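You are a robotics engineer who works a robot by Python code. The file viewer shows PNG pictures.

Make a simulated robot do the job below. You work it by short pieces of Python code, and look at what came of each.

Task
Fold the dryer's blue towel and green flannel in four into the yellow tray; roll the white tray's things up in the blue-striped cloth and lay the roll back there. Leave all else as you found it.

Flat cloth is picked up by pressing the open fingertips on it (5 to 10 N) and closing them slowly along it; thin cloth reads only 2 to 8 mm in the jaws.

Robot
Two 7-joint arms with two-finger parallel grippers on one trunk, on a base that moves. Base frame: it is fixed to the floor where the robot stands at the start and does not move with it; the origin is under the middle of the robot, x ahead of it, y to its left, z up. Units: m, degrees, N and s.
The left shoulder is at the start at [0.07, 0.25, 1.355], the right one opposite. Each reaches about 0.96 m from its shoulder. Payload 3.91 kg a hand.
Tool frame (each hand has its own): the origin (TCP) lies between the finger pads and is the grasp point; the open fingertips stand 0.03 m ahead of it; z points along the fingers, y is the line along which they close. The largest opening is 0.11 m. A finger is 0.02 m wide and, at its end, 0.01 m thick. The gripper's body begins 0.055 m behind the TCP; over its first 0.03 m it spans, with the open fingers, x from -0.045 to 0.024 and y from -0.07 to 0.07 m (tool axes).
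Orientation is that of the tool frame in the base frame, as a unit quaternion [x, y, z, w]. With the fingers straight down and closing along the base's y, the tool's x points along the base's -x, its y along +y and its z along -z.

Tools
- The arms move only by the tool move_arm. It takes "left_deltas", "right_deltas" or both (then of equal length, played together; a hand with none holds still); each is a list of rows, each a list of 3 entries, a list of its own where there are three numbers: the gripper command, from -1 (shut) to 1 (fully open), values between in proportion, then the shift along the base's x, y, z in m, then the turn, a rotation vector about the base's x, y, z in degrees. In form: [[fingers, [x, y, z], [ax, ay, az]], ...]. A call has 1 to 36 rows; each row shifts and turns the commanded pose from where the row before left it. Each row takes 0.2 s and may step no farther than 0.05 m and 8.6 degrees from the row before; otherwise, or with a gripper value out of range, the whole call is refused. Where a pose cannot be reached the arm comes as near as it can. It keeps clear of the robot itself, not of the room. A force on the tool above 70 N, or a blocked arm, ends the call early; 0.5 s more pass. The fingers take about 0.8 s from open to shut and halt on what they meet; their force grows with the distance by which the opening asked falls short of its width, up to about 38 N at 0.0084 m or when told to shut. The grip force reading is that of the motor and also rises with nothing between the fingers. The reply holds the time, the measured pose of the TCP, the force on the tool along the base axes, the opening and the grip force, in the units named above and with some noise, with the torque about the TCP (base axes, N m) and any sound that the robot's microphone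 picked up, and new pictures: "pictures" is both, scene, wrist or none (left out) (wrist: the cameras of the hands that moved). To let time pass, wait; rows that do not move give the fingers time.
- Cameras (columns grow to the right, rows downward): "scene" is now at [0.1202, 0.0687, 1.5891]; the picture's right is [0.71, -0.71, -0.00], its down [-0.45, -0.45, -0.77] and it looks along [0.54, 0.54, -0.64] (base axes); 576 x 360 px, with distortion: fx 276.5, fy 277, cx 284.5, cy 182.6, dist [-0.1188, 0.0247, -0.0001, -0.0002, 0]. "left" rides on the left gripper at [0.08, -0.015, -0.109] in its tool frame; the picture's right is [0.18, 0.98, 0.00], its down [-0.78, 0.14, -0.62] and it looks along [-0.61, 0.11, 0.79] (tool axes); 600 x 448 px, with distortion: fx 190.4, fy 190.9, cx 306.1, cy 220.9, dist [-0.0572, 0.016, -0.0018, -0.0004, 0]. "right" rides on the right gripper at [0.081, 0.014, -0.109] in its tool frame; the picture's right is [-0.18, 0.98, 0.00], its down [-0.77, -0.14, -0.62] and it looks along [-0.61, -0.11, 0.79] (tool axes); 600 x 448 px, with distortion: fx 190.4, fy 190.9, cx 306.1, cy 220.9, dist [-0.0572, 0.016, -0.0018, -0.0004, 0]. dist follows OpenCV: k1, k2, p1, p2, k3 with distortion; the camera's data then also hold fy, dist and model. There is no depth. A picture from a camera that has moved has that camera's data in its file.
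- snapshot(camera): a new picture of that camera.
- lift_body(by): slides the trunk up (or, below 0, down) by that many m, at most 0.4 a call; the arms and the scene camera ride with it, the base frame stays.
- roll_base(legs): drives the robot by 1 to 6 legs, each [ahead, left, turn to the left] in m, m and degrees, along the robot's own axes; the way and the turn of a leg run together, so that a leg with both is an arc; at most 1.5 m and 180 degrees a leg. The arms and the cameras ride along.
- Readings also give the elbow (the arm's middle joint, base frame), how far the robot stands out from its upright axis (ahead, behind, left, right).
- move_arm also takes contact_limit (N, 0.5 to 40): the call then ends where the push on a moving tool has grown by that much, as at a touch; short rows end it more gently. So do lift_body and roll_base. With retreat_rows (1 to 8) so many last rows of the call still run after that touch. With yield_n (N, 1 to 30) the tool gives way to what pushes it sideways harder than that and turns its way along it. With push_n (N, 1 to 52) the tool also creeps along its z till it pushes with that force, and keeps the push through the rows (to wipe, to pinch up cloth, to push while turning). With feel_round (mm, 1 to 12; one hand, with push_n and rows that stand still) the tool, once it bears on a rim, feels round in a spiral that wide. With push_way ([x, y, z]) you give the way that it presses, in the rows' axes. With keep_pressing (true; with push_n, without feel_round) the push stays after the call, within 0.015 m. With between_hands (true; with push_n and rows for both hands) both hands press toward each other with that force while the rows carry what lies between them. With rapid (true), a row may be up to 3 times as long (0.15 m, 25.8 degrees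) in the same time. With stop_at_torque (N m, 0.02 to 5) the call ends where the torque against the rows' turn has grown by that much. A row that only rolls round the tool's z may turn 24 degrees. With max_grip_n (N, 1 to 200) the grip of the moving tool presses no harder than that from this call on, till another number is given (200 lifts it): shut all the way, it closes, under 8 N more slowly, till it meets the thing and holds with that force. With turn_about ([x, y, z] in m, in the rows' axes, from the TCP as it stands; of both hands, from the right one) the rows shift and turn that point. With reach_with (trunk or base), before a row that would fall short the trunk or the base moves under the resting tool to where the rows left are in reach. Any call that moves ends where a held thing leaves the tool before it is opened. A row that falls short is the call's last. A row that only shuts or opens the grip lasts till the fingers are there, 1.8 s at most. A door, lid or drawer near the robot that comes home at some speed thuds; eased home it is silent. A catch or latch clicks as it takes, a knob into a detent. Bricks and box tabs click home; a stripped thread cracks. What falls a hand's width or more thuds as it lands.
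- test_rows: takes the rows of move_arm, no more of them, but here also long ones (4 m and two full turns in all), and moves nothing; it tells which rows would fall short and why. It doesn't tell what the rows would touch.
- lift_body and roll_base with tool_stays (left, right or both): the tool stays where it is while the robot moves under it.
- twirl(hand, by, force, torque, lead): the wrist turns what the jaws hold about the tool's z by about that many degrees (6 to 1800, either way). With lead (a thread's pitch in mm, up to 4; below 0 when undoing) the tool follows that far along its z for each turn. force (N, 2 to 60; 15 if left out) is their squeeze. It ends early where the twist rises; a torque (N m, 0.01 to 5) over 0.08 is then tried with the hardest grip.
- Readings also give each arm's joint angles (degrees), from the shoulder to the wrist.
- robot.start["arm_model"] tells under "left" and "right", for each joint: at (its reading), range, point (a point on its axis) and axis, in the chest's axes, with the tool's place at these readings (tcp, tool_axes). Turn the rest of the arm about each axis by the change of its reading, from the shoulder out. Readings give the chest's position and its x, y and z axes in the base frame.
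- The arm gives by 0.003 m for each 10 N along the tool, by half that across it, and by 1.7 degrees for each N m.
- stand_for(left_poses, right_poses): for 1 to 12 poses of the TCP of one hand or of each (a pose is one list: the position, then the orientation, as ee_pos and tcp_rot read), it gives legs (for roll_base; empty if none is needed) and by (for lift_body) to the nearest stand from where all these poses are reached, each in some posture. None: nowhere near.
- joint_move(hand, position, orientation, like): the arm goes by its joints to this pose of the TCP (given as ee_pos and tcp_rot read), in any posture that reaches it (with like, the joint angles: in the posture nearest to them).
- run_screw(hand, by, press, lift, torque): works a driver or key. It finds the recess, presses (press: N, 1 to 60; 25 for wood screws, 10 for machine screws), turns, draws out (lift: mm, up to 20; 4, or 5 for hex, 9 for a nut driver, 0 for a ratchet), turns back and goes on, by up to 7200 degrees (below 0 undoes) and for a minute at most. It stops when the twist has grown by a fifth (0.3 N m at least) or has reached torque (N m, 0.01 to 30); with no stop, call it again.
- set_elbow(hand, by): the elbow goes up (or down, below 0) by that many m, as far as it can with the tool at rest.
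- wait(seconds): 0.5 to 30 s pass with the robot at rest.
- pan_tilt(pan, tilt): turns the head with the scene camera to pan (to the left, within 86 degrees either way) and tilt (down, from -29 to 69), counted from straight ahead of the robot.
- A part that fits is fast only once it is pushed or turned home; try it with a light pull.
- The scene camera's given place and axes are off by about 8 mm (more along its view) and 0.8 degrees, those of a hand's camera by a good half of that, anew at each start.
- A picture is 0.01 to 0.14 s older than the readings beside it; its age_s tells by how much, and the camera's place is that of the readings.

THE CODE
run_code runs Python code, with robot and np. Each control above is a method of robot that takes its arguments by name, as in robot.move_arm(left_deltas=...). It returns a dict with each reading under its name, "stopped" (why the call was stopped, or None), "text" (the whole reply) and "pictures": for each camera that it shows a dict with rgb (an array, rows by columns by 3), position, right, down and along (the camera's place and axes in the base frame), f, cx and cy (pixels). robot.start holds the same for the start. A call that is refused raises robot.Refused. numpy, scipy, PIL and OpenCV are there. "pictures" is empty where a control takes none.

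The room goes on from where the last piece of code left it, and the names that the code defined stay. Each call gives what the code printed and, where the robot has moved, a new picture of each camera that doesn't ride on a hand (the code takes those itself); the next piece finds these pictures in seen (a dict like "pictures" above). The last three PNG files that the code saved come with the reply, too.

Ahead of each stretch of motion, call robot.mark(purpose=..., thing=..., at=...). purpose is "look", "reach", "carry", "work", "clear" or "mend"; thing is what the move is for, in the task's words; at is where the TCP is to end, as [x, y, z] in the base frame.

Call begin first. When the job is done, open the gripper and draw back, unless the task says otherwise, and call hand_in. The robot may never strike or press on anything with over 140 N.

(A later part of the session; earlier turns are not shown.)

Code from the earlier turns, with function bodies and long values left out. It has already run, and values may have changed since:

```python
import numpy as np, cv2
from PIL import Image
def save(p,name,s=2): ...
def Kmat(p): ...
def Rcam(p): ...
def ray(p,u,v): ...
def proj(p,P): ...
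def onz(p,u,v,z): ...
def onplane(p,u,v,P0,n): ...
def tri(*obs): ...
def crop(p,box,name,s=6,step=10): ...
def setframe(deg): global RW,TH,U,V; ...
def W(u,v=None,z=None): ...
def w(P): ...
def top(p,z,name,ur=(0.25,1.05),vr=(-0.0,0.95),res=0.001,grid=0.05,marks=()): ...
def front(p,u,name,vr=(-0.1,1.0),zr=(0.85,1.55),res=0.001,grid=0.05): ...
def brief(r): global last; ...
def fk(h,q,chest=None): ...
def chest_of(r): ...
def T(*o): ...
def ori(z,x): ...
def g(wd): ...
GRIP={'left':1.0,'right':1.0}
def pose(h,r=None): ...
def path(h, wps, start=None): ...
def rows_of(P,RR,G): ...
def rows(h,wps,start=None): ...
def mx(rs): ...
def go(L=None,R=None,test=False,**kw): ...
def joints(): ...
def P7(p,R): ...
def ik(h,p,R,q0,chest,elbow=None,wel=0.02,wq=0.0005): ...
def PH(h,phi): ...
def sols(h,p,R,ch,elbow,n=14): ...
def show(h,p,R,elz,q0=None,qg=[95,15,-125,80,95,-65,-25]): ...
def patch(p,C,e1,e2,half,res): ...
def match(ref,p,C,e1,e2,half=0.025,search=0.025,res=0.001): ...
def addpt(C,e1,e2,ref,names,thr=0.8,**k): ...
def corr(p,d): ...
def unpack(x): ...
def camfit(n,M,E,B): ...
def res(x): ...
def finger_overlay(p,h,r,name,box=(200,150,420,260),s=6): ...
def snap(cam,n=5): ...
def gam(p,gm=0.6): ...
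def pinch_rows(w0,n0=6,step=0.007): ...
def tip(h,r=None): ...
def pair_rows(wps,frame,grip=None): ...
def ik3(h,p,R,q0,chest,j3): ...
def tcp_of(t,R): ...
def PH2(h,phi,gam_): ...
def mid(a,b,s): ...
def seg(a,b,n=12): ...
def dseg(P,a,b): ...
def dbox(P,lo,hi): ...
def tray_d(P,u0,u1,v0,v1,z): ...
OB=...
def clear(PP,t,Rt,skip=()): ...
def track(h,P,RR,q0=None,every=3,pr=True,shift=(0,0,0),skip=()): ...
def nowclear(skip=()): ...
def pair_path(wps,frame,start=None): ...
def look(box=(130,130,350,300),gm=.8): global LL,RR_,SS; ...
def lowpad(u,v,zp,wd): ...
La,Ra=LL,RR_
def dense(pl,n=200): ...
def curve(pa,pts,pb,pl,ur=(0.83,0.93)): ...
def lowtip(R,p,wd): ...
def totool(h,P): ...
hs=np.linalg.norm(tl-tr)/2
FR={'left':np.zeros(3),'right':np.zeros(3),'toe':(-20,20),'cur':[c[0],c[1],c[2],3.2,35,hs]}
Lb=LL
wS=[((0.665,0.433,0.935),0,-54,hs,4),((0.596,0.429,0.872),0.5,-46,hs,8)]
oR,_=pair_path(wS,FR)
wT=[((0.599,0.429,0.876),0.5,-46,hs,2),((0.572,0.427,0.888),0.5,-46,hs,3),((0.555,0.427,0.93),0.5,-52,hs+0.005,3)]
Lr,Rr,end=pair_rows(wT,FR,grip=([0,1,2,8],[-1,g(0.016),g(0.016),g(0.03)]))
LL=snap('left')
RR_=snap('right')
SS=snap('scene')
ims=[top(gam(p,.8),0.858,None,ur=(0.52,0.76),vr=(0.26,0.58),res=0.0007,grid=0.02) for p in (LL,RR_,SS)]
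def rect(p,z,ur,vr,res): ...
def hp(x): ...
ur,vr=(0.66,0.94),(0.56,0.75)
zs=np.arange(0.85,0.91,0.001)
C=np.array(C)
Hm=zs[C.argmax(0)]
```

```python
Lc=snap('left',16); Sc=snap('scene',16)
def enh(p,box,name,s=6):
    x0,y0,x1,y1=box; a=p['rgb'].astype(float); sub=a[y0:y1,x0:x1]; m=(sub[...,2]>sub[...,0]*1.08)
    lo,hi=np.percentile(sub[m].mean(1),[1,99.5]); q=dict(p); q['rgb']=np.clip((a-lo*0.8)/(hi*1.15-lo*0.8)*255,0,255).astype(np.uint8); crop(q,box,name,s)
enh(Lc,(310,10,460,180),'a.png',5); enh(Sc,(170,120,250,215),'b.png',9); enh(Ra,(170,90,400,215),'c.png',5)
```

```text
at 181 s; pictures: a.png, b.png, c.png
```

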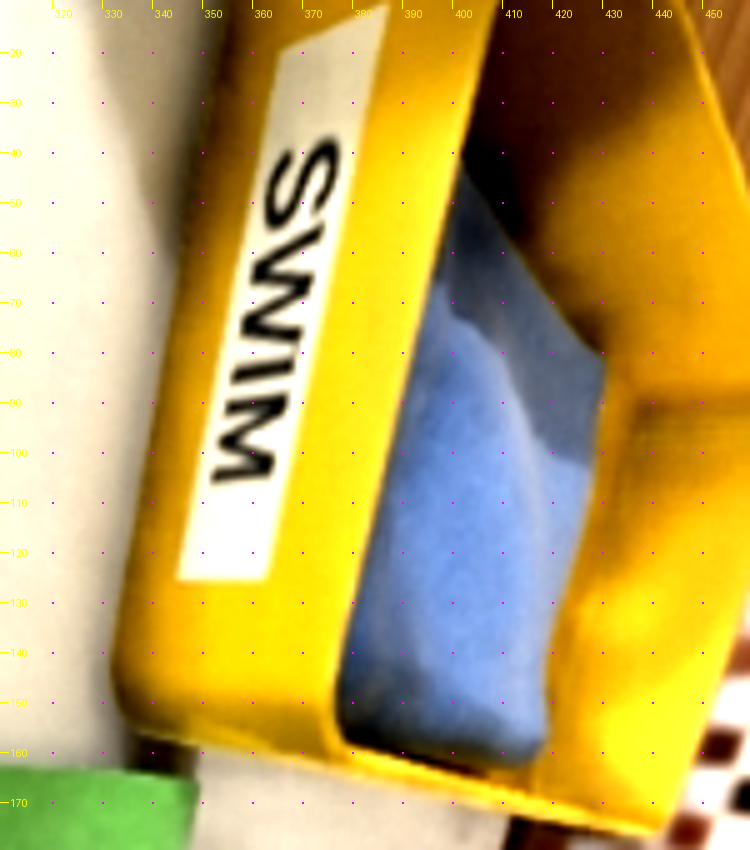

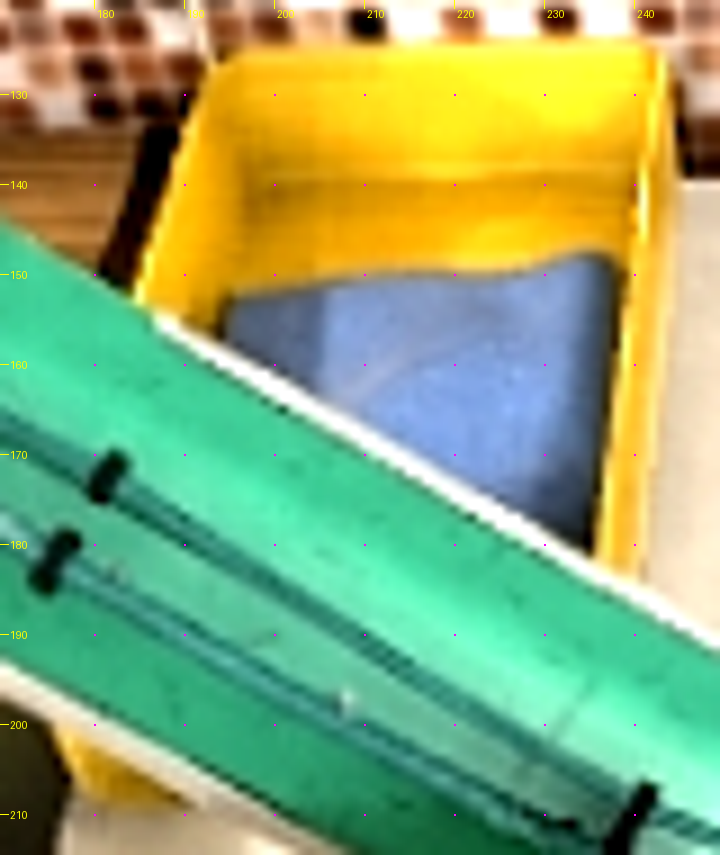

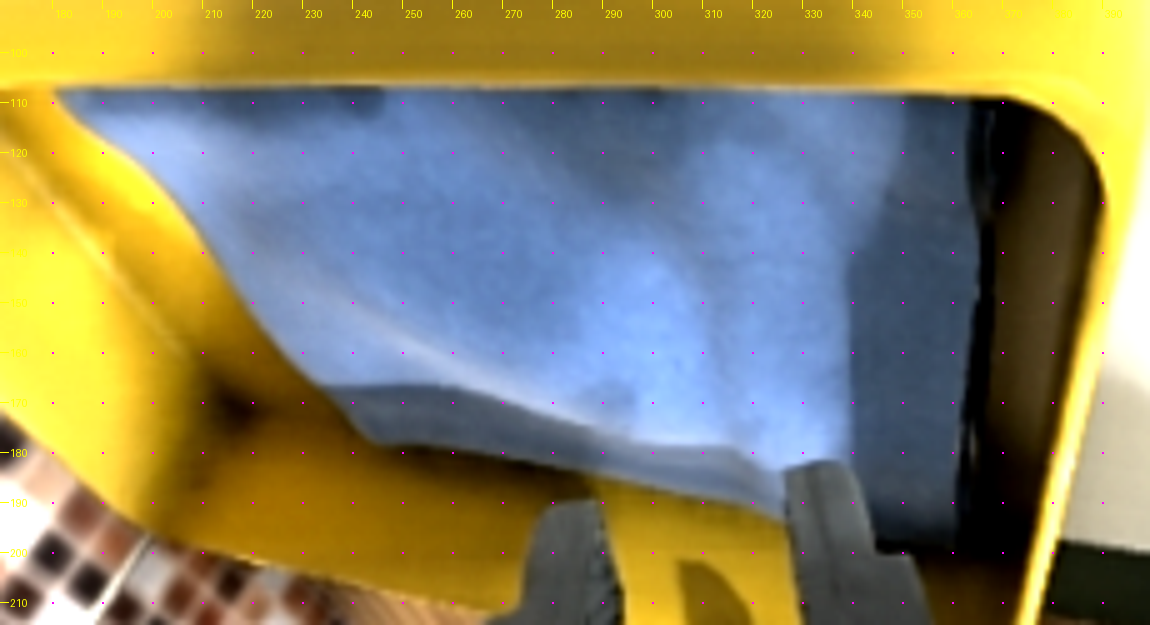

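```python
import inspect
print(OB)
print(joints())
S=snap('scene',4)
save(S['rgb'],'s.png') if False else None
look(None) if False else None
```

```text
{'spray': <function <lambda> at 0x7f405c89eca0>, 'kettle': <function <lambda> at 0x7f405c89ed40>, 'counter': <function <lambda> at 0x7f405c89ede0>, 'dryer': <function <lambda> at 0x7f405c89ee80>, 'cabinet': <function <lambda> at 0x7f405c89ef20>, 'rail': <function <lambda> at 0x7f405c89efc0>, 'wall': <function <lambda> at 0x7f405c89f100>, 'yellow': <function <lambda> at 0x7f405c89f060>, 'white': <function <lambda> at 0x7f405c89f1a0>, 'purple': <function <lambda> at 0x7f405c89f240>, 'green': <function <lambda> at 0x7f405c89f2e0>, 'striped': <function <lambda> at 0x7f405c89f380>}
left [90.5, 13.2, -122.1, 114.2, 48.0, -93.9, 28.9] elbow [0.4877 0.7524 1.2782]
right [11.6, 20.3, -30.3, 124.2, 19.5, -79.3, -56.5] elbow [0.1803 0.0513 0.9179]
chest [0.0254 0.4318 1.2851]
None
at 181 s; pictures: none, as the robot has not moved
```

```python
look()
import dis
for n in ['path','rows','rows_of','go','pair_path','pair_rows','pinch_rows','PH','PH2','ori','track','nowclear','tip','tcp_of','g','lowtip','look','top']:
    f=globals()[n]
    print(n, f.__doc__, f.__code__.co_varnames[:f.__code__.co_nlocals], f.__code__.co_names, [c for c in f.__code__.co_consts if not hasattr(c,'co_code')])
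print(GRIP, FR if 'FR' in globals() else None)
for h in ['left','right']:
    print(h, pose(h)[0], pose(h)[1].as_matrix().round(2))
```

```text
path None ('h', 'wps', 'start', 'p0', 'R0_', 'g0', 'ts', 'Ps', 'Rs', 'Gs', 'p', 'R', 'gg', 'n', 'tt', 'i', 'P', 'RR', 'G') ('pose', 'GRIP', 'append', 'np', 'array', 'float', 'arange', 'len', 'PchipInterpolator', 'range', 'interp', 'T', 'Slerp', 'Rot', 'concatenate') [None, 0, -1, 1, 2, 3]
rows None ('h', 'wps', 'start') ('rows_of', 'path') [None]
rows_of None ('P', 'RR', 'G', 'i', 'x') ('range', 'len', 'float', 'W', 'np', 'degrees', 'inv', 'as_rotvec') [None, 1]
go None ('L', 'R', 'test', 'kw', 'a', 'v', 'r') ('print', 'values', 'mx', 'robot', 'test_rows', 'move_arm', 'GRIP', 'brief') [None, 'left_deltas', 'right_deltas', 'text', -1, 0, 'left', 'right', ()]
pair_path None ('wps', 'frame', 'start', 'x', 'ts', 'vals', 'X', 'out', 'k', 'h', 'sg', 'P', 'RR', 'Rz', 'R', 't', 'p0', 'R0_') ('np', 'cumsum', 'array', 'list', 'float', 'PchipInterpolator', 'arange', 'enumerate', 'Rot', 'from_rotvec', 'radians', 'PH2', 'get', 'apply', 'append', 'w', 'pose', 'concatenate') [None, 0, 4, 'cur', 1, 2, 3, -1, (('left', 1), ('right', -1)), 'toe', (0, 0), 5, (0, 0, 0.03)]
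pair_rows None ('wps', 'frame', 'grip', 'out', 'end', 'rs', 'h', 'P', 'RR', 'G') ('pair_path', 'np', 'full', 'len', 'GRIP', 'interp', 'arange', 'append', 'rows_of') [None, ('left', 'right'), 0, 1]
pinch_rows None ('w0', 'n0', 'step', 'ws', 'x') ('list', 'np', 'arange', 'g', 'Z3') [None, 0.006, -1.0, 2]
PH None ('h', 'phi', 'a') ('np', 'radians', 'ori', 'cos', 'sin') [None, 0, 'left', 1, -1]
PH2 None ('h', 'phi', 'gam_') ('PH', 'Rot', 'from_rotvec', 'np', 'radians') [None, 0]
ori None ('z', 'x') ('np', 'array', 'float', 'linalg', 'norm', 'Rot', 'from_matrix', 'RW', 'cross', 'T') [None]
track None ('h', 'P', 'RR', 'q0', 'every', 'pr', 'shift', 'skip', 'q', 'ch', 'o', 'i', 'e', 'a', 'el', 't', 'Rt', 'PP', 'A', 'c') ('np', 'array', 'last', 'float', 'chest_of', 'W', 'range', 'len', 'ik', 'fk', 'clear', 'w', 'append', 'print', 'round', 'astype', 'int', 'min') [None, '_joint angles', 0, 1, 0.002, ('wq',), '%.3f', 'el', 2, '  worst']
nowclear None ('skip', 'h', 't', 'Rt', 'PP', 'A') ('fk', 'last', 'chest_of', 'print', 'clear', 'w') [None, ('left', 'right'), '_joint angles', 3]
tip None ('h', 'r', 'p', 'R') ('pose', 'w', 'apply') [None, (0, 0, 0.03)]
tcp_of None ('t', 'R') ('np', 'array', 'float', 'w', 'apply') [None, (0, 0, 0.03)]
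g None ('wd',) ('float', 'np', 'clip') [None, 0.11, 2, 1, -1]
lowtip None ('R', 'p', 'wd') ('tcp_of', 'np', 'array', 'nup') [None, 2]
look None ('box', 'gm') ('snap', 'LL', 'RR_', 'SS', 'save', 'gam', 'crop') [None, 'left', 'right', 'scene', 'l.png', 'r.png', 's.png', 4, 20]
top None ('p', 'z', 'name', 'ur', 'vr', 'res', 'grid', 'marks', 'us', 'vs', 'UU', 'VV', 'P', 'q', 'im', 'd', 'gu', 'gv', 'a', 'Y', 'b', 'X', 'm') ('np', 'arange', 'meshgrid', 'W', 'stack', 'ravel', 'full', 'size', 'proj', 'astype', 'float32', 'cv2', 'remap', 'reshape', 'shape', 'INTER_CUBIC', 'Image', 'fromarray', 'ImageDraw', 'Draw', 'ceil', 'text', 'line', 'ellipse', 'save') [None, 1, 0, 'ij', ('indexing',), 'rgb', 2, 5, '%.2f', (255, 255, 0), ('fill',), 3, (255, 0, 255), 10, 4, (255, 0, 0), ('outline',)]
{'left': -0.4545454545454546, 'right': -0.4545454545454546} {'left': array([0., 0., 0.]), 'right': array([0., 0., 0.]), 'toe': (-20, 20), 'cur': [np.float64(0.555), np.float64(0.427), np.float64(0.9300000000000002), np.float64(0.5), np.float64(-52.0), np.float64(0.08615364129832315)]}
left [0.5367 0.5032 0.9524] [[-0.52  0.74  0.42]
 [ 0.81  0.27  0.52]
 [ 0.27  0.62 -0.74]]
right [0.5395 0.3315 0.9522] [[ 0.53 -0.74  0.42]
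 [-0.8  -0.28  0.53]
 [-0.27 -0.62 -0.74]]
at 181 s; pictures: l.png, r.png, s.png
```

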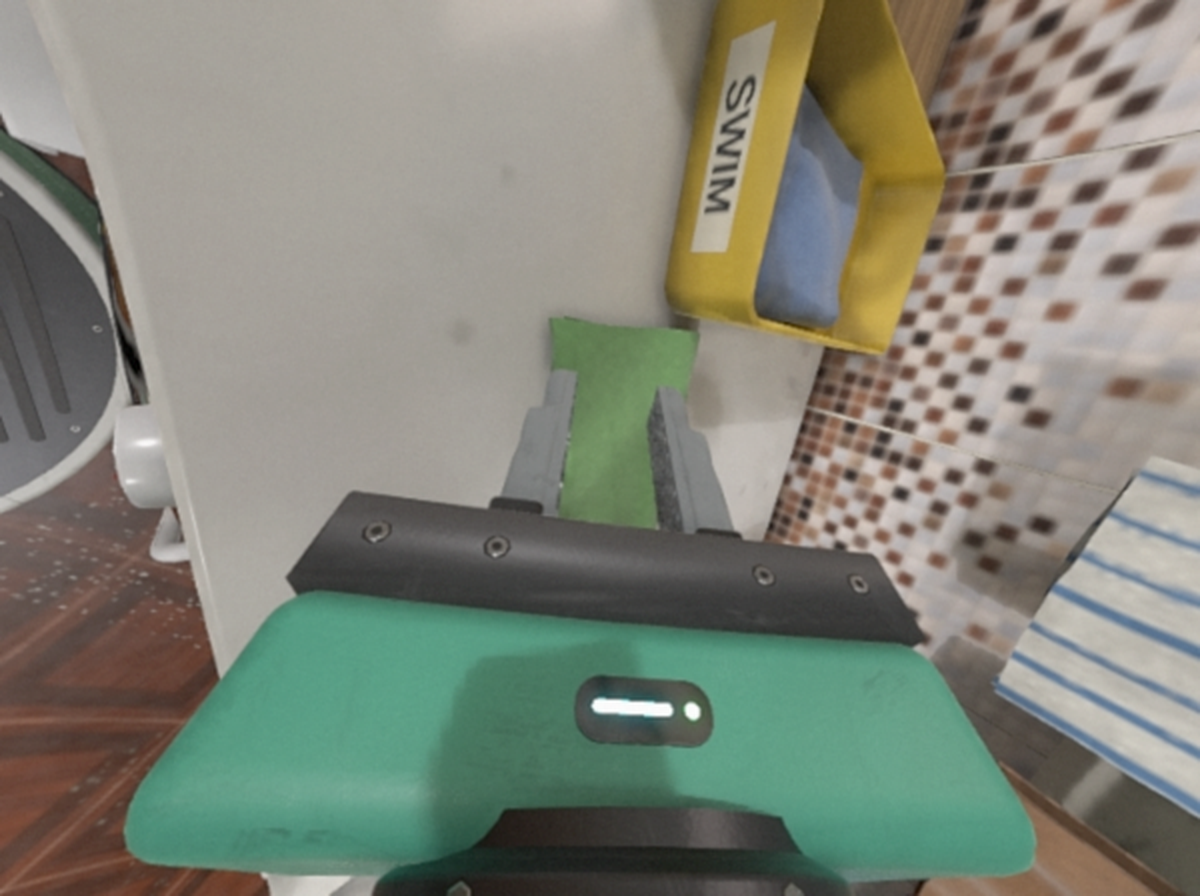

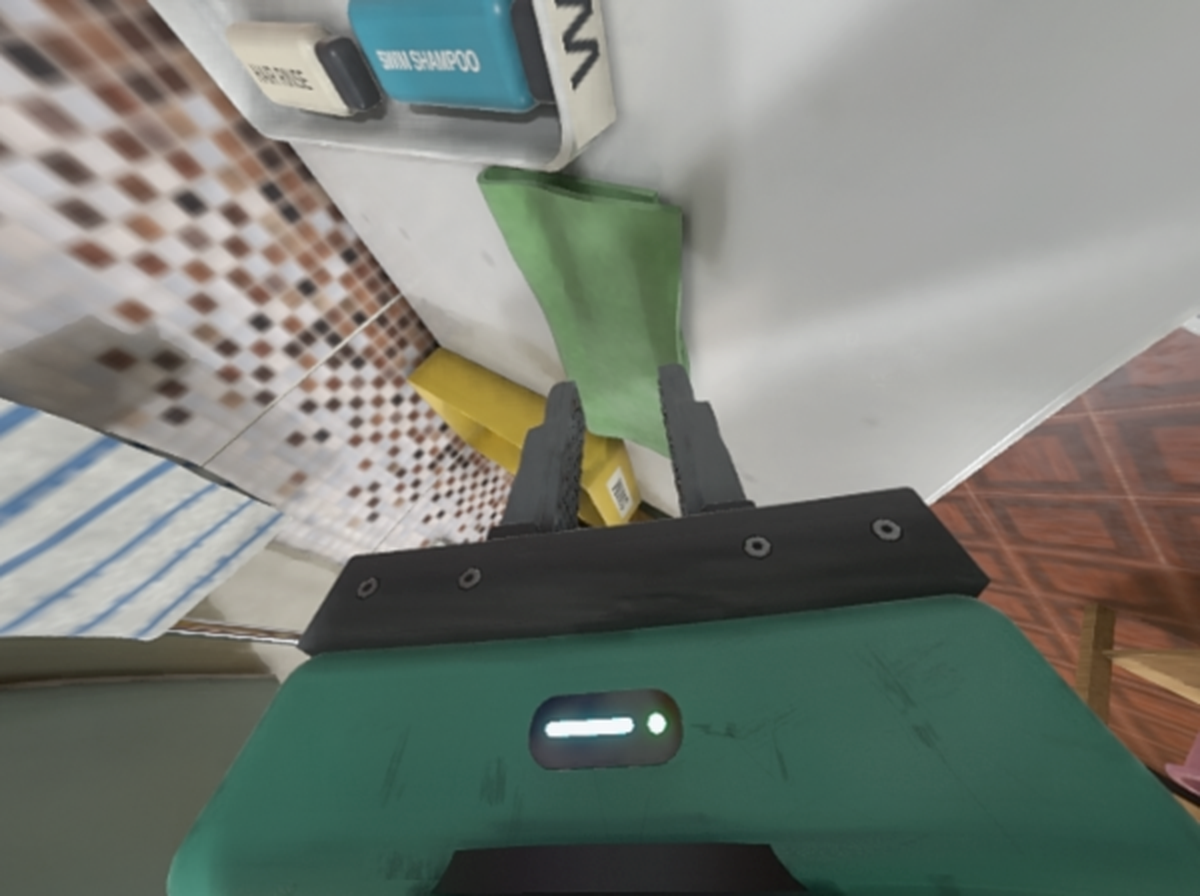

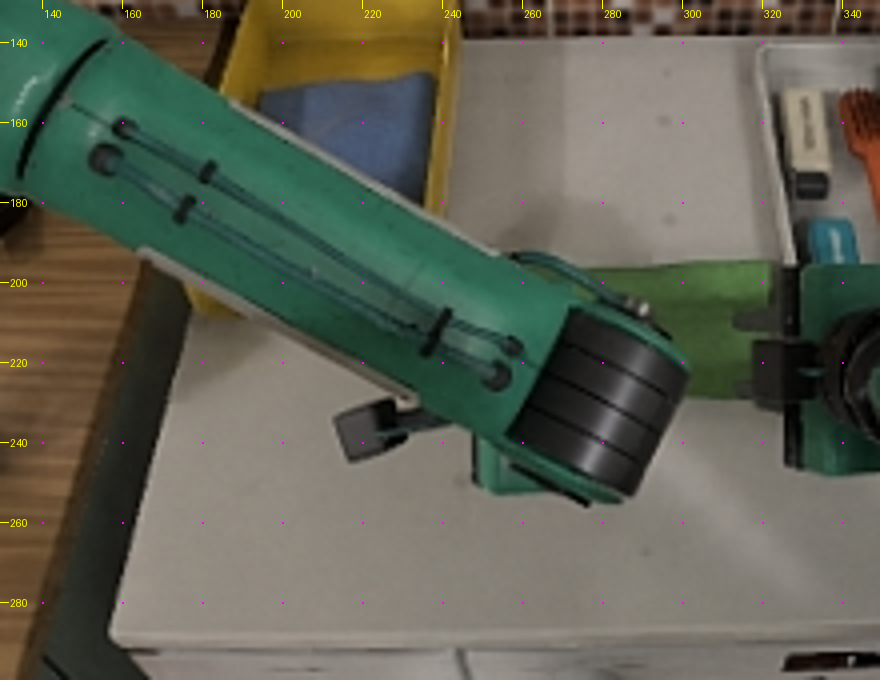

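```python
am=robot.start['arm_model']
for h in ['left','right']:
    print(h,[ (j['range']) for j in am[h]['joints']] if 'joints' in am[h] else am[h].keys())
save(SS,'s_full.png',2)
# option A: left hand
def plan(h,xp,side):
    Rp=ori((0,0,-1),xp)
    Rv=ori((0,0,-1),(0,side,0))
    a=np.radians(-60); Rt=ori((np.cos(a),0,np.sin(a)),(0,side,0))
    wps=[((0.60,0.44 if h=='left' else 0.40,0.96),mid(pose(h)[1],Rp,0.6),g(0.07),8),((0.632,0.4225,0.92),Rp,g(0.07),6),((0.632,0.4225,0.888),Rp,g(0.07),3),
         ((0.632,0.4225,1.0),Rp,-1,5),(tcp_of((0.76,0.6,1.03),mid(Rp,Rt,0.7)),mid(Rp,Rt,0.7),-1,9),(tcp_of((0.85,0.655,1.0),Rt),Rt,-1,6),(tcp_of((0.75,0.655,0.90),Rt),Rt,-1,8)]
    P,RR,G=path(h,wps)
    track(h,P,RR,every=3,skip=('green',))
for h,xp,side in [('left',(-1,0,0),1),('left',(1,0,0),1),('left',(-1,0,0),-1),('right',(-1,0,0),-1),('right',(1,0,0),-1)]:
    print('----',h,xp,side); plan(h,xp,side)
```

```text
t 39 [ 85  32 -98  71  67 -56 -41] 0.000 el [0.44 0.87 1.25] [(0.029, 'fore', 'spray'), (0.042, 'upper', 'spray')]
left 42 [  82   35 -100   77   62  -55  -35] 0.000 el [0.43 0.89 1.24] [(0.007, 'fore', 'spray'), (0.034, 'upper', 'spray')]
left 45 [  78   40 -102   88   52  -54  -24] 0.000 el [0.41 0.92 1.22] [(-0.022, 'fore', 'spray'), (0.018, 'body', 'yellow')]
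  worst (-0.022, 'fore', 'spray')
---- left (1, 0, 0) 1
left 3 [  94   14 -122  111   52  -79    4] 0.000 el [0.49 0.75 1.31] [(0.106, 'body', 'dryer'), (0.114, 'upper', 'spray')]
left 6 [  97   14 -122  105   61  -66  -25] 0.000 el [0.49 0.76 1.32] [(0.125, 'body', 'dryer'), (0.127, 'upper', 'cabinet')]
left 9 [  97   14 -120   97   75  -59  -59] 0.000 el [0.49 0.75 1.32] [(0.126, 'body', 'yellow'), (0.127, 'upper', 'cabinet')]
left 12 [  92   12 -117   86   88  -60  -92] 0.000 el [0.49 0.74 1.29] [(0.096, 'body', 'yellow'), (0.111, 'upper', 'spray')]
left 15 [  88   10 -116   78   94  -63 -112] 0.000 el [0.49 0.72 1.26] [(0.08, 'body', 'yellow'), (0.1, 'upper', 'spray')]
left 18 [  87    9 -117   77   93  -63 -112] 0.000 el [0.49 0.72 1.26] [(0.075, 'body', 'yellow'), (0.095, 'body', 'white')]
left 21 [  94   12 -113   82   97  -68 -111] 0.000 el [0.49 0.74 1.31] [(0.11, 'fore', 'cabinet'), (0.115, 'cam', 'striped')]
left 24 [  98   16 -112   87   96  -66  -97] 0.000 el [0.48 0.77 1.33] [(0.092, 'fore', 'cabinet'), (0.11, 'neck', 'cabinet')]
left 27 [ 100   26 -113   90   92  -61  -81] 0.000 el [0.46 0.83 1.34] [(0.073, 'fore', 'cabinet'), (0.085, 'neck', 'cabinet')]
left 30 [ 101   32 -114   87   87  -56  -67] 0.000 el [0.44 0.87 1.34] [(0.06, 'fore', 'cabinet'), (0.075, 'neck', 'cabinet')]
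left 33 [  99   33 -115   80   84  -53  -55] 0.000 el [0.44 0.88 1.33] [(0.058, 'fore', 'cabinet'), (0.066, 'body', 'striped')]
left 36 [  96   30 -115   71   81  -49  -45] 0.000 el [0.45 0.86 1.31] [(0.068, 'fore', 'cabinet'), (0.069, 'body', 'striped')]
left 39 [  94   29 -116   71   77  -47  -37] 0.000 el [0.45 0.86 1.3 ] [(0.068, 'cam', 'kettle'), (0.069, 'fore', 'spray')]
left 42 [  93   32 -118   77   70  -46  -30] 0.000 el [0.45 0.87 1.29] [(0.047, 'fore', 'spray'), (0.067, 'cam', 'kettle')]
left 45 [  90   36 -120   88   57  -46  -17] 0.000 el [0.43 0.9  1.28] [(0.014, 'fore', 'spray'), (0.018, 'body', 'yellow')]
  worst (0.014, 'fore', 'spray')
---- left (-1, 0, 0) -1
left 3 [  87   13 -113  104   58  -93   35] 0.000 el [0.49 0.75 1.26] [(0.082, 'upper', 'spray'), (0.087, 'fore', 'spray')]
left 6 [  84   12 -106   95   65  -92   44] 0.000 el [0.49 0.74 1.24] [(0.071, 'upper', 'spray'), (0.076, 'fore', 'spray')]
left 9 [ 81  12 -99  88  71 -90  52] 0.000 el [0.48 0.74 1.22] [(0.058, 'upper', 'spray'), (0.063, 'fore', 'spray')]
left 12 [ 77  13 -95  81  74 -85  60] 0.000 el [0.48 0.74 1.19] [(0.045, 'upper', 'spray'), (0.05, 'fore', 'spray')]
left 15 [ 73  13 -92  78  75 -80  67] 0.000 el [0.47 0.75 1.17] [(0.033, 'upper', 'spray'), (0.038, 'fore', 'spray')]
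left 18 [ 72  13 -93  77  74 -79  66] 0.000 el [0.47 0.75 1.16] [(0.034, 'upper', 'spray'), (0.039, 'fore', 'spray')]
left 21 [ 78  15 -89  82  79 -86  68] 0.000 el [0.48 0.76 1.2 ] [(0.036, 'upper', 'spray'), (0.041, 'fore', 'spray')]
left 24 [ 79  19 -86  87  77 -85  82] 0.000 el [0.47 0.79 1.22] [(0.023, 'upper', 'spray'), (0.028, 'fore', 'spray')]
left 27 [ 79  28 -83  90  74 -81  96] 0.000 el [0.45 0.85 1.22] [(0.012, 'upper', 'spray'), (0.017, 'fore', 'spray')]
left 30 [ 79  35 -80  87  69 -76 109] 0.000 el [0.43 0.89 1.22] [(0.017, 'fore', 'spray'), (0.023, 'upper', 'spray')]
left 33 [ 77  35 -79  80  64 -72 119] 0.000 el [0.43 0.89 1.22] [(0.009, 'fore', 'spray'), (0.019, 'upper', 'spray')]
left 36 [ 76  32 -78  71  59 -67 127] 0.000 el [0.44 0.87 1.2 ] [(-0.003, 'fore', 'spray'), (0.005, 'upper', 'spray')]
left 39 [ 74  32 -78  71  56 -65 133] 0.000 el [0.43 0.87 1.19] [(-0.018, 'fore', 'spray'), (-0.002, 'upper', 'spray')]
left 42 [ 70  35 -80  77  53 -64 138] 0.000 el [0.42 0.89 1.17] [(-0.037, 'fore', 'spray'), (0.003, 'upper', 'spray')]
left 45 [ 65  40 -81  88  46 -63 147] 0.000 el [0.39 0.92 1.15] [(-0.032, 'fore', 'spray'), (0.018, 'body', 'yellow')]
  worst (-0.043, 'fore', 'spray')
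---- right (-1, 0, 0) -1
right 3 [ 17   7 -31 117   7 -94 -39] 0.000 el [0.22 0.14 0.91] [(0.109, 'fore', 'dryer'), (0.113, 'body', 'dryer')]
right 6 [  21   -4  -29  108   -2 -104  -24] 0.000 el [0.25 0.21 0.92] [(0.095, 'fore', 'dryer'), (0.105, 'upper', 'dryer')]
right 9 [  25  -13  -24   97   -8 -111   -9] 0.000 el [0.27 0.27 0.94] [(0.092, 'fore', 'dryer'), (0.095, 'upper', 'dryer')]
right 12 [  29  -19  -17   85  -12 -113    5] 0.000 el [0.29 0.31 0.97] [(0.095, 'fore', 'dryer'), (0.096, 'body', 'yellow')]
right 15 [  30  -21  -11   78  -13 -112   15] 0.000 el [0.3  0.33 0.98] [(0.08, 'body', 'yellow'), (0.095, 'fore', 'dryer')]
right 18 [  30  -21  -11   77  -13 -111   15] 0.000 el [0.29 0.33 0.97] [(0.075, 'body', 'yellow'), (0.092, 'fore', 'dryer')]
right 21 [  34  -23  -10   81  -15 -115   14] 0.023 el [0.31 0.34 0.99] [(0.103, 'upper', 'dryer'), (0.107, 'fore', 'dryer')]
right 24 [  38  -23  -15   80  -15 -115    4] 0.027 el [0.33 0.34 1.01] [(0.106, 'upper', 'dryer'), (0.111, 'fore', 'dryer')]
right 27 [  49  -23  -25   68   -6 -114   -4] 0.000 el [0.38 0.34 1.06] [(0.082, 'fore', 'cabinet'), (0.085, 'neck', 'cabinet')]
right 30 [ 65 -23 -43  46  13 -98 -11] 0.000 el [0.43 0.34 1.15] [(0.072, 'fore', 'cabinet'), (0.075, 'neck', 'cabinet')]
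right 33 [ 84 -23 -90  29  63 -74 -16] 0.012 el [0.45 0.35 1.25] [(0.073, 'body', 'striped'), (0.078, 'fore', 'cabinet')]
right 36 [ 82 -23 -90  26  60 -63 -30] 0.041 el [0.45 0.35 1.23] [(0.066, 'body', 'striped'), (0.092, 'cam', 'striped')]
right 39 [ 80 -23 -90  26  57 -61 -34] 0.040 el [0.45 0.35 1.22] [(0.072, 'body', 'striped'), (0.087, 'cam', 'striped')]
right 42 [ 76 -23 -90  29  53 -61 -30] 0.028 el [0.44 0.35 1.2 ] [(0.072, 'body', 'yellow'), (0.101, 'body', 'striped')]
right 45 [ 70 -23 -90  34  45 -65 -23] 0.005 el [0.43 0.35 1.16] [(0.02, 'body', 'yellow'), (0.064, 'neck', 'yellow')]
  worst (0.02, 'body', 'yellow')
---- right (1, 0, 0) -1
right 3 [ 24  19 -36 116  30 -87 -70] 0.000 el [0.26 0.06 0.94] [(0.105, 'fore', 'dryer'), (0.109, 'upper', 'dryer')]
right 6 [ 34  17 -42 106  39 -93 -85] 0.000 el [0.32 0.07 0.97] [(0.084, 'upper', 'dryer'), (0.089, 'fore', 'dryer')]
right 9 [  43   14  -48   96   44  -98 -100] 0.000 el [0.36 0.09 1.01] [(0.093, 'upper', 'dryer'), (0.098, 'fore', 'dryer')]
right 12 [  49   10  -54   85   47 -101 -115] 0.000 el [0.4  0.12 1.03] [(0.113, 'body', 'yellow'), (0.114, 'upper', 'dryer')]
right 15 [  51    8  -59   78   47 -101 -126] 0.000 el [0.41 0.13 1.04] [(0.08, 'body', 'yellow'), (0.102, 'body', 'white')]
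right 18 [  51    8  -60   77   46 -100 -126] 0.000 el [0.4  0.14 1.04] [(0.075, 'body', 'yellow'), (0.095, 'body', 'white')]
right 21 [  55    8  -56   82   50 -108 -124] 0.000 el [0.42 0.13 1.07] [(0.115, 'cam', 'striped'), (0.134, 'body', 'yellow')]
right 24 [  56    6  -52   84   47 -109 -110] 0.000 el [0.43 0.15 1.07] [(0.107, 'fore', 'cabinet'), (0.11, 'neck', 'cabinet')]
right 27 [  59   -3  -50   74   39 -103  -92] 0.000 el [0.44 0.22 1.09] [(0.082, 'fore', 'cabinet'), (0.085, 'neck', 'cabinet')]
right 30 [ 64 -15 -49  56  29 -92 -75] 0.000 el [0.44 0.29 1.13] [(0.072, 'fore', 'cabinet'), (0.075, 'neck', 'cabinet')]
right 33 [ 76 -23 -61  30  38 -75 -60] 0.000 el [0.44 0.35 1.21] [(0.069, 'cam', 'striped'), (0.082, 'fore', 'cabinet')]
right 36 [ 82 -23 -90  26  61 -62 -40] 0.037 el [0.45 0.35 1.23] [(0.074, 'body', 'striped'), (0.076, 'cam', 'striped')]
right 39 [ 80 -23 -90  26  57 -61 -34] 0.040 el [0.45 0.35 1.22] [(0.072, 'body', 'striped'), (0.087, 'cam', 'striped')]
right 42 [ 76 -23 -90  29  53 -61 -30] 0.028 el [0.44 0.35 1.2 ] [(0.072, 'body', 'yellow'), (0.101, 'body', 'striped')]
right 45 [ 70 -23 -90  34  45 -65 -23] 0.005 el [0.43 0.35 1.16] [(0.02, 'body', 'yellow'), (0.064, 'neck', 'yellow')]
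  worst (0.02, 'body', 'yellow')
at 181 s; pictures: s_full.png
```

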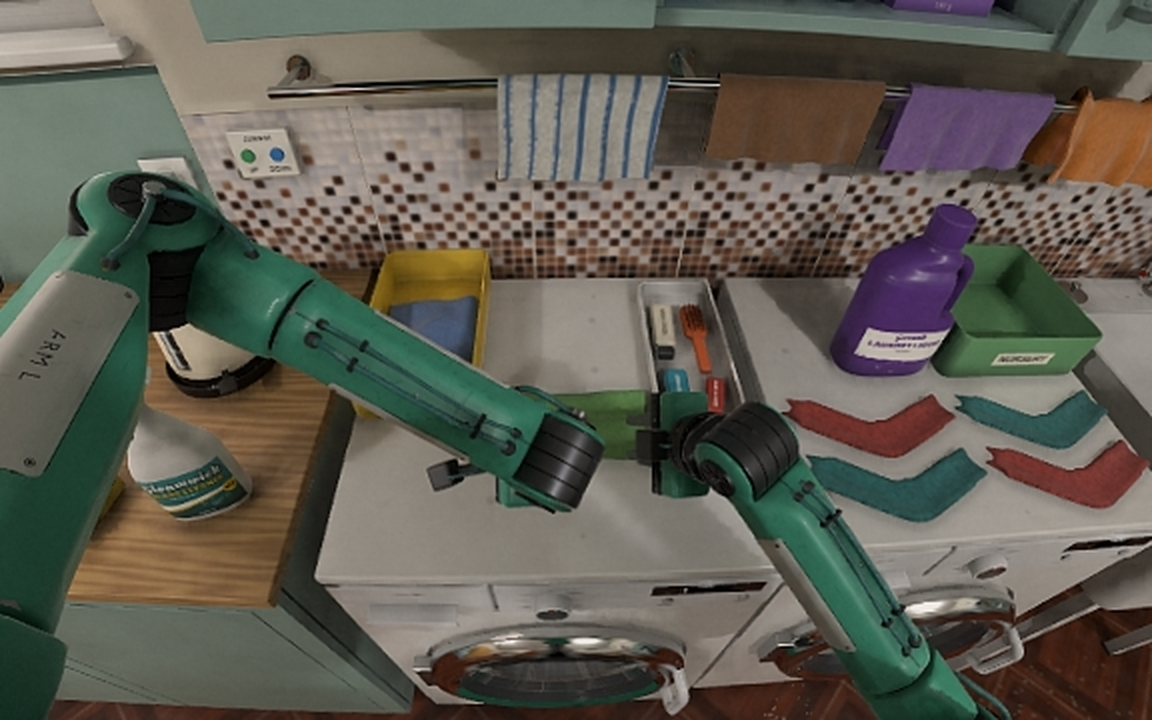

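```python
print(am['left'].keys()); 
for k,v_ in am['left'].items(): print(k, v_ if k!='joints' else [(j['range']) for j in v_])
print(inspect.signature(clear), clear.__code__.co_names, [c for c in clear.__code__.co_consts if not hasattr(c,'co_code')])
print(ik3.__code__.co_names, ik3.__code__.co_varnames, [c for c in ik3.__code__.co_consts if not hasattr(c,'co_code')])
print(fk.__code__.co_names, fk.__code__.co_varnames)
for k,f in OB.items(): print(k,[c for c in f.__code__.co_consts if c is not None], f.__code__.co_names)
ch=chest_of(last)
q0=np.array(last['left_joint angles'])
Rt=PH('left',-62)
print(ik3('left',W(*tcp_of((0.76,0.655,0.90),Rt)),Rt,q0,ch,-130))
```

```text
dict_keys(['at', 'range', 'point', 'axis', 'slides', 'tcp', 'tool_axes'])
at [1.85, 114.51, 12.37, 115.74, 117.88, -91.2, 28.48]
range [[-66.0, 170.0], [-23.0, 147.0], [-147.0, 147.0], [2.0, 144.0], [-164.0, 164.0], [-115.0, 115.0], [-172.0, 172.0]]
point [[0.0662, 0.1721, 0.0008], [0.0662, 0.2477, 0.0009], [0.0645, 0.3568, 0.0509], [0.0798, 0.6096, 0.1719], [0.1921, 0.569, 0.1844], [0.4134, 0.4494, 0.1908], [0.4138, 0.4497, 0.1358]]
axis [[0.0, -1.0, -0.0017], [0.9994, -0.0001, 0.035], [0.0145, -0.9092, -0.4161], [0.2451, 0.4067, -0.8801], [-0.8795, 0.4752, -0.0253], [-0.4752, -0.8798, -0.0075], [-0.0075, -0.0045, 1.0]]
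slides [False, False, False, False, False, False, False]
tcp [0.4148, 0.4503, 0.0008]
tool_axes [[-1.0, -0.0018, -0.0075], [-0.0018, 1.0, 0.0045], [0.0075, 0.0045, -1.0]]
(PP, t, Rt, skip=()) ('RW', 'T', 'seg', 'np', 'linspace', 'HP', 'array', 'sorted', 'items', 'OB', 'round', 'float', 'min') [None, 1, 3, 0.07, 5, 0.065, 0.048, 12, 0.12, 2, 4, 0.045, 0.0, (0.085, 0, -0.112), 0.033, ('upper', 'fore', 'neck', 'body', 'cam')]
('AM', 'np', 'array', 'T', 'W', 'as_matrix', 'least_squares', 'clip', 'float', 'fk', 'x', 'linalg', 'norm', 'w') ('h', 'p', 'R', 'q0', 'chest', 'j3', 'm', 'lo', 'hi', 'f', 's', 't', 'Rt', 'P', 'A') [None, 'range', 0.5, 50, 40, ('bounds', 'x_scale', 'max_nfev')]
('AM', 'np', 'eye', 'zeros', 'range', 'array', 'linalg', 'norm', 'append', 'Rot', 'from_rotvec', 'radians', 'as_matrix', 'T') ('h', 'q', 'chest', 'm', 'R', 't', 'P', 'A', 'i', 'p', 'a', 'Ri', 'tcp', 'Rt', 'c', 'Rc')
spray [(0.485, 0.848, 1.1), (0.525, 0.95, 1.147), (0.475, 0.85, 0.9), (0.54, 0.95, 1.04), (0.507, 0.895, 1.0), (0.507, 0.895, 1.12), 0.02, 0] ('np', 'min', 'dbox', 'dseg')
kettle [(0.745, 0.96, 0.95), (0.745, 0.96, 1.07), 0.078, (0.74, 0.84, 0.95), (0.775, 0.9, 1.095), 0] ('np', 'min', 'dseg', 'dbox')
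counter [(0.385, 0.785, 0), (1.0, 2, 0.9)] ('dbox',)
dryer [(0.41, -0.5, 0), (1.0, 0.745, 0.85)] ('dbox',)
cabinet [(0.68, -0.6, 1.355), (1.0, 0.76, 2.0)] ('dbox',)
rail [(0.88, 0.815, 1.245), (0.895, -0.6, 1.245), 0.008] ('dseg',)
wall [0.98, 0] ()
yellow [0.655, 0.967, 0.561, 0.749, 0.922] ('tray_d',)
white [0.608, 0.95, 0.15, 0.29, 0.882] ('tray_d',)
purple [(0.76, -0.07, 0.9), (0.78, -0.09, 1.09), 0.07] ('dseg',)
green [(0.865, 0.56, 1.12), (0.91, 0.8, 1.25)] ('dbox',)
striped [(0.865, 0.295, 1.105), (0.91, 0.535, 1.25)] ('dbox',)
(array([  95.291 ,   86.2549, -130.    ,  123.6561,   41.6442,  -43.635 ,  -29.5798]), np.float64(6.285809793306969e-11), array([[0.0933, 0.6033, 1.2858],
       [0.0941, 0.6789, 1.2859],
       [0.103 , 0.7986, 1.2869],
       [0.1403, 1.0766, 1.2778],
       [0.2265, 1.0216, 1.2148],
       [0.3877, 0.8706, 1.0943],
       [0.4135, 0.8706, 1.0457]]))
at 181 s; pictures: none, as the robot has not moved
```

```python
def evalp(h,tp,R,j3s,q0=None,skip=('green',),dz=0,shift=(0,0,0)):
    ch=chest_of(last); ch=(ch[0]+W(shift[0],shift[1],shift[2]+dz),ch[1])
    q=np.array(last[h+'_joint angles']) if q0 is None else np.array(q0,float)
    for j3 in j3s:
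        qq,e,PP=ik3(h,tcp_of(tp,R),R,q,ch,j3)
        t,Rt_,P_,A_=fk(h,qq,ch)
        print(h,np.round(tp,3),np.round(qq).astype(int),'%.3f'%e,'el',PP[3].round(2),clear(w(P_),w(t),Rt_,skip)[:3])
print(type(chest_of(last)), chest_of(last))
Rp=ori((0,0,-1),(1,0,0))
evalp('left',(0.632,0.4225,0.858),Rp,[-116,-125,-135],q0=[88,10,-116,78,94,-63,-112])
for tp,ph in [((0.86,0.655,1.03),-70),((0.86,0.655,0.97),-65),((0.76,0.655,0.90),-62),((0.77,0.655,0.90),-65)]:
    evalp('left',tp,PH('left',ph),[-116,-125,-135,-143],q0=[90,36,-120,88,57,-46,-17])
```

```text
<class 'tuple'> (array([-0.1238,  0.4145,  1.2851]), array([[ 0.943 , -0.3327,  0.0032],
       [ 0.3327,  0.943 ,  0.0007],
       [-0.0033,  0.0004,  1.    ]]))
left [0.632 0.422 0.858] [  86    9 -116   76   92  -63 -112] 0.000 el [0.49 0.72 1.25] [(0.072, 'body', 'yellow'), (0.087, 'body', 'white'), (0.091, 'upper', 'spray')]
left [0.632 0.422 0.858] [  91    6 -125   76  100  -56 -113] 0.000 el [0.49 0.7  1.28] [(0.072, 'body', 'yellow'), (0.087, 'body', 'white'), (0.093, 'body', 'dryer')]
left [0.632 0.422 0.858] [  96    1 -135   76  111  -49 -115] 0.000 el [0.49 0.67 1.32] [(0.072, 'body', 'yellow'), (0.087, 'body', 'white'), (0.093, 'body', 'dryer')]
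left [0.86  0.655 1.03 ] [  98   24 -116   58   97  -58  -55] 0.000 el [0.47 0.82 1.33] [(0.031, 'fore', 'cabinet'), (0.041, 'fore', 'rail'), (0.041, 'neck', 'rail')]
left [0.86  0.655 1.03 ] [ 101   22 -125   58  105  -54  -56] 0.000 el [0.47 0.81 1.35] [(0.022, 'fore', 'cabinet'), (0.041, 'fore', 'rail'), (0.041, 'neck', 'rail')]
left [0.86  0.655 1.03 ] [ 105   19 -135   58  115  -49  -58] 0.000 el [0.47 0.79 1.37] [(0.013, 'fore', 'cabinet'), (0.041, 'fore', 'rail'), (0.041, 'neck', 'rail')]
left [0.86  0.655 1.03 ] [ 108   16 -143   58  124  -45  -60] 0.000 el [0.47 0.77 1.39] [(0.007, 'fore', 'cabinet'), (0.041, 'fore', 'rail'), (0.041, 'neck', 'rail')]
left [0.86  0.655 0.97 ] [  93   25 -116   61   87  -50  -48] 0.000 el [0.47 0.83 1.29] [(0.07, 'cam', 'kettle'), (0.072, 'fore', 'spray'), (0.075, 'body', 'striped')]
left [0.86  0.655 0.97 ] [  97   23 -125   61   94  -45  -48] 0.000 el [0.47 0.82 1.32] [(0.07, 'cam', 'kettle'), (0.072, 'fore', 'cabinet'), (0.075, 'body', 'striped')]
left [0.86  0.655 0.97 ] [ 100   20 -135   61  104  -40  -49] 0.000 el [0.47 0.8  1.34] [(0.061, 'fore', 'cabinet'), (0.07, 'cam', 'kettle'), (0.075, 'body', 'striped')]
left [0.86  0.655 0.97 ] [ 103   17 -143   61  112  -36  -51] 0.000 el [0.47 0.78 1.36] [(0.052, 'fore', 'cabinet'), (0.07, 'cam', 'kettle'), (0.075, 'body', 'striped')]
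left [0.76  0.655 0.9  ] [  88   36 -116   85   61  -48  -23] 0.000 el [0.43 0.89 1.26] [(0.01, 'fore', 'spray'), (0.02, 'body', 'yellow'), (0.059, 'upper', 'spray')]
left [0.76  0.655 0.9  ] [  93   33 -125   85   65  -43  -19] 0.000 el [0.44 0.88 1.29] [(0.02, 'body', 'yellow'), (0.03, 'fore', 'spray'), (0.07, 'neck', 'yellow')]
left [0.76  0.655 0.9  ] [  99   29 -135   85   68  -37  -15] 0.000 el [0.45 0.86 1.33] [(0.02, 'body', 'yellow'), (0.055, 'fore', 'spray'), (0.07, 'neck', 'yellow')]
left [0.76  0.655 0.9  ] [ 103   25 -143   85   71  -31  -11] 0.000 el [0.46 0.83 1.35] [(0.02, 'body', 'yellow'), (0.07, 'neck', 'yellow'), (0.071, 'cam', 'yellow')]
left [0.77  0.655 0.9  ] [  88   34 -116   81   68  -48  -29] 0.000 el [0.44 0.88 1.27] [(0.017, 'fore', 'spray'), (0.028, 'body', 'yellow'), (0.058, 'upper', 'spray')]
left [0.77  0.655 0.9  ] [  93   31 -125   81   73  -43  -26] 0.000 el [0.45 0.87 1.29] [(0.028, 'body', 'yellow'), (0.037, 'fore', 'spray'), (0.071, 'cam', 'kettle')]
left [0.77  0.655 0.9  ] [  98   27 -135   81   78  -37  -24] 0.000 el [0.46 0.85 1.33] [(0.028, 'body', 'yellow'), (0.061, 'fore', 'spray'), (0.071, 'cam', 'kettle')]
left [0.77  0.655 0.9  ] [ 102   24 -143   81   82  -31  -22] 0.000 el [0.46 0.82 1.35] [(0.028, 'body', 'yellow'), (0.071, 'cam', 'kettle'), (0.074, 'cam', 'yellow')]
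at 181 s; pictures: none, as the robot has not moved
```

```python
Rp=ori((0,0,-1),(1,0,0))
R0l=pose('left')[1]
wl=[((0.565,0.49,0.975),mid(R0l,Rp,0.3),g(0.04),5),((0.615,0.44,0.965),mid(R0l,Rp,0.8),g(0.07),7),((0.632,0.4225,0.915),Rp,g(0.07),6)]
Rr=PH2('right',-30,15)
wr=[((0.55,0.25,0.99),mid(pose('right')[1],Rr,0.5),g(0.035),7),((0.57,0.20,1.02),Rr,g(0.04),7),((0.57,0.20,1.02),Rr,g(0.04),4)]
track('left',*path('left',wl)[:2],skip=('green',)); track('right',*path('right',wr)[:2],skip=('green',))
Lr=rows('left',wl); Rr_=rows('right',wr)
go(Lr,Rr_,test=True)
```

```text
left 3 [  96   16 -122  115   51  -82    9] 0.000 el [0.48 0.77 1.31] [(0.112, 'upper', 'spray'), (0.116, 'body', 'dryer')]
left 6 [  99   18 -123  112   57  -70  -15] 0.000 el [0.48 0.78 1.33] [(0.126, 'upper', 'spray'), (0.129, 'fore', 'spray')]
left 9 [  99   17 -122  103   70  -60  -46] 0.000 el [0.48 0.78 1.34] [(0.132, 'upper', 'cabinet'), (0.133, 'upper', 'spray')]
left 12 [  96   15 -119   93   85  -60  -81] 0.000 el [0.48 0.76 1.32] [(0.116, 'body', 'yellow'), (0.124, 'upper', 'spray')]
left 15 [  93   12 -117   86   91  -61  -96] 0.000 el [0.49 0.74 1.3 ] [(0.101, 'body', 'yellow'), (0.114, 'upper', 'spray')]
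left 18 [  89   10 -117   78   95  -63 -112] 0.000 el [0.49 0.72 1.27] [(0.084, 'body', 'yellow'), (0.104, 'upper', 'spray')]
  worst (0.084, 'body', 'yellow')
right 3 [ 10  24 -27 127  20 -76 -58] 0.000 el [0.17 0.02 0.93] [(0.104, 'body', 'dryer'), (0.143, 'cam', 'dryer')]
right 6 [  8  28 -23 128  21 -72 -59] 0.000 el [ 0.16 -0.    0.93] [(0.114, 'body', 'dryer'), (0.155, 'fore', 'dryer')]
right 9 [  7  31 -20 129  21 -68 -61] 0.000 el [ 0.15 -0.02  0.94] [(0.123, 'body', 'dryer'), (0.16, 'body', 'white')]
right 12 [  6  33 -17 129  21 -63 -62] 0.000 el [ 0.14 -0.04  0.95] [(0.133, 'body', 'dryer'), (0.155, 'body', 'white')]
right 15 [  5  33 -16 129  19 -60 -62] 0.000 el [ 0.14 -0.04  0.95] [(0.133, 'body', 'dryer'), (0.152, 'body', 'white')]
right 18 [  5  33 -16 129  19 -60 -62] 0.000 el [ 0.14 -0.04  0.95] [(0.133, 'body', 'dryer'), (0.152, 'body', 'white')]
  worst (0.097, 'body', 'dryer')
[(np.float64(0.012), np.float64(7.43), 18), (np.float64(0.0149), np.float64(1.6), 18)]
every row is in reach
at 181 s; pictures: scene
```

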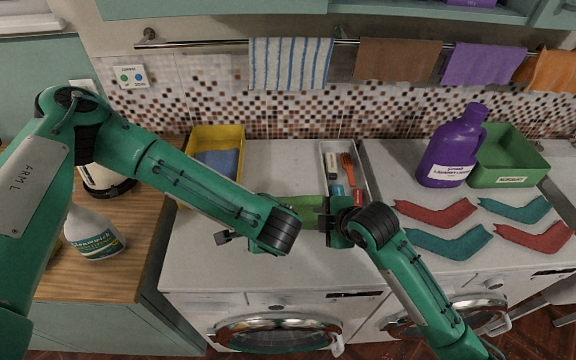

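```python
robot.mark(purpose='reach',thing='green flannel',at=list(W(0.632,0.4225,0.915)))
r=go(Lr,Rr_)
joints()
look()
top(LL,0.857,'tl.png',ur=(0.5,0.8),vr=(0.25,0.6),res=0.0005,grid=0.02)
```

```text
t=185.1 stopped=None
 left room [0.6327 0.423  0.9155] F [0.2 0.2 0. ] w=0.0702 g=0.1
 right room [0.5697 0.1994 1.0201] F [-0.3 -0.2 -0.3] w=0.0397 g=0.1
left [89.8, 9.3, -117.6, 78.9, 95.3, -63.0, -110.7] elbow [0.4915 0.7248 1.275 ]
right [4.3, 33.2, -15.5, 130.0, 19.3, -60.6, -62.4] elbow [ 0.1315 -0.0328  0.95  ]
chest [0.0259 0.4309 1.2856]
at 185 s; pictures: scene, r.png, s.png, tl.png
```

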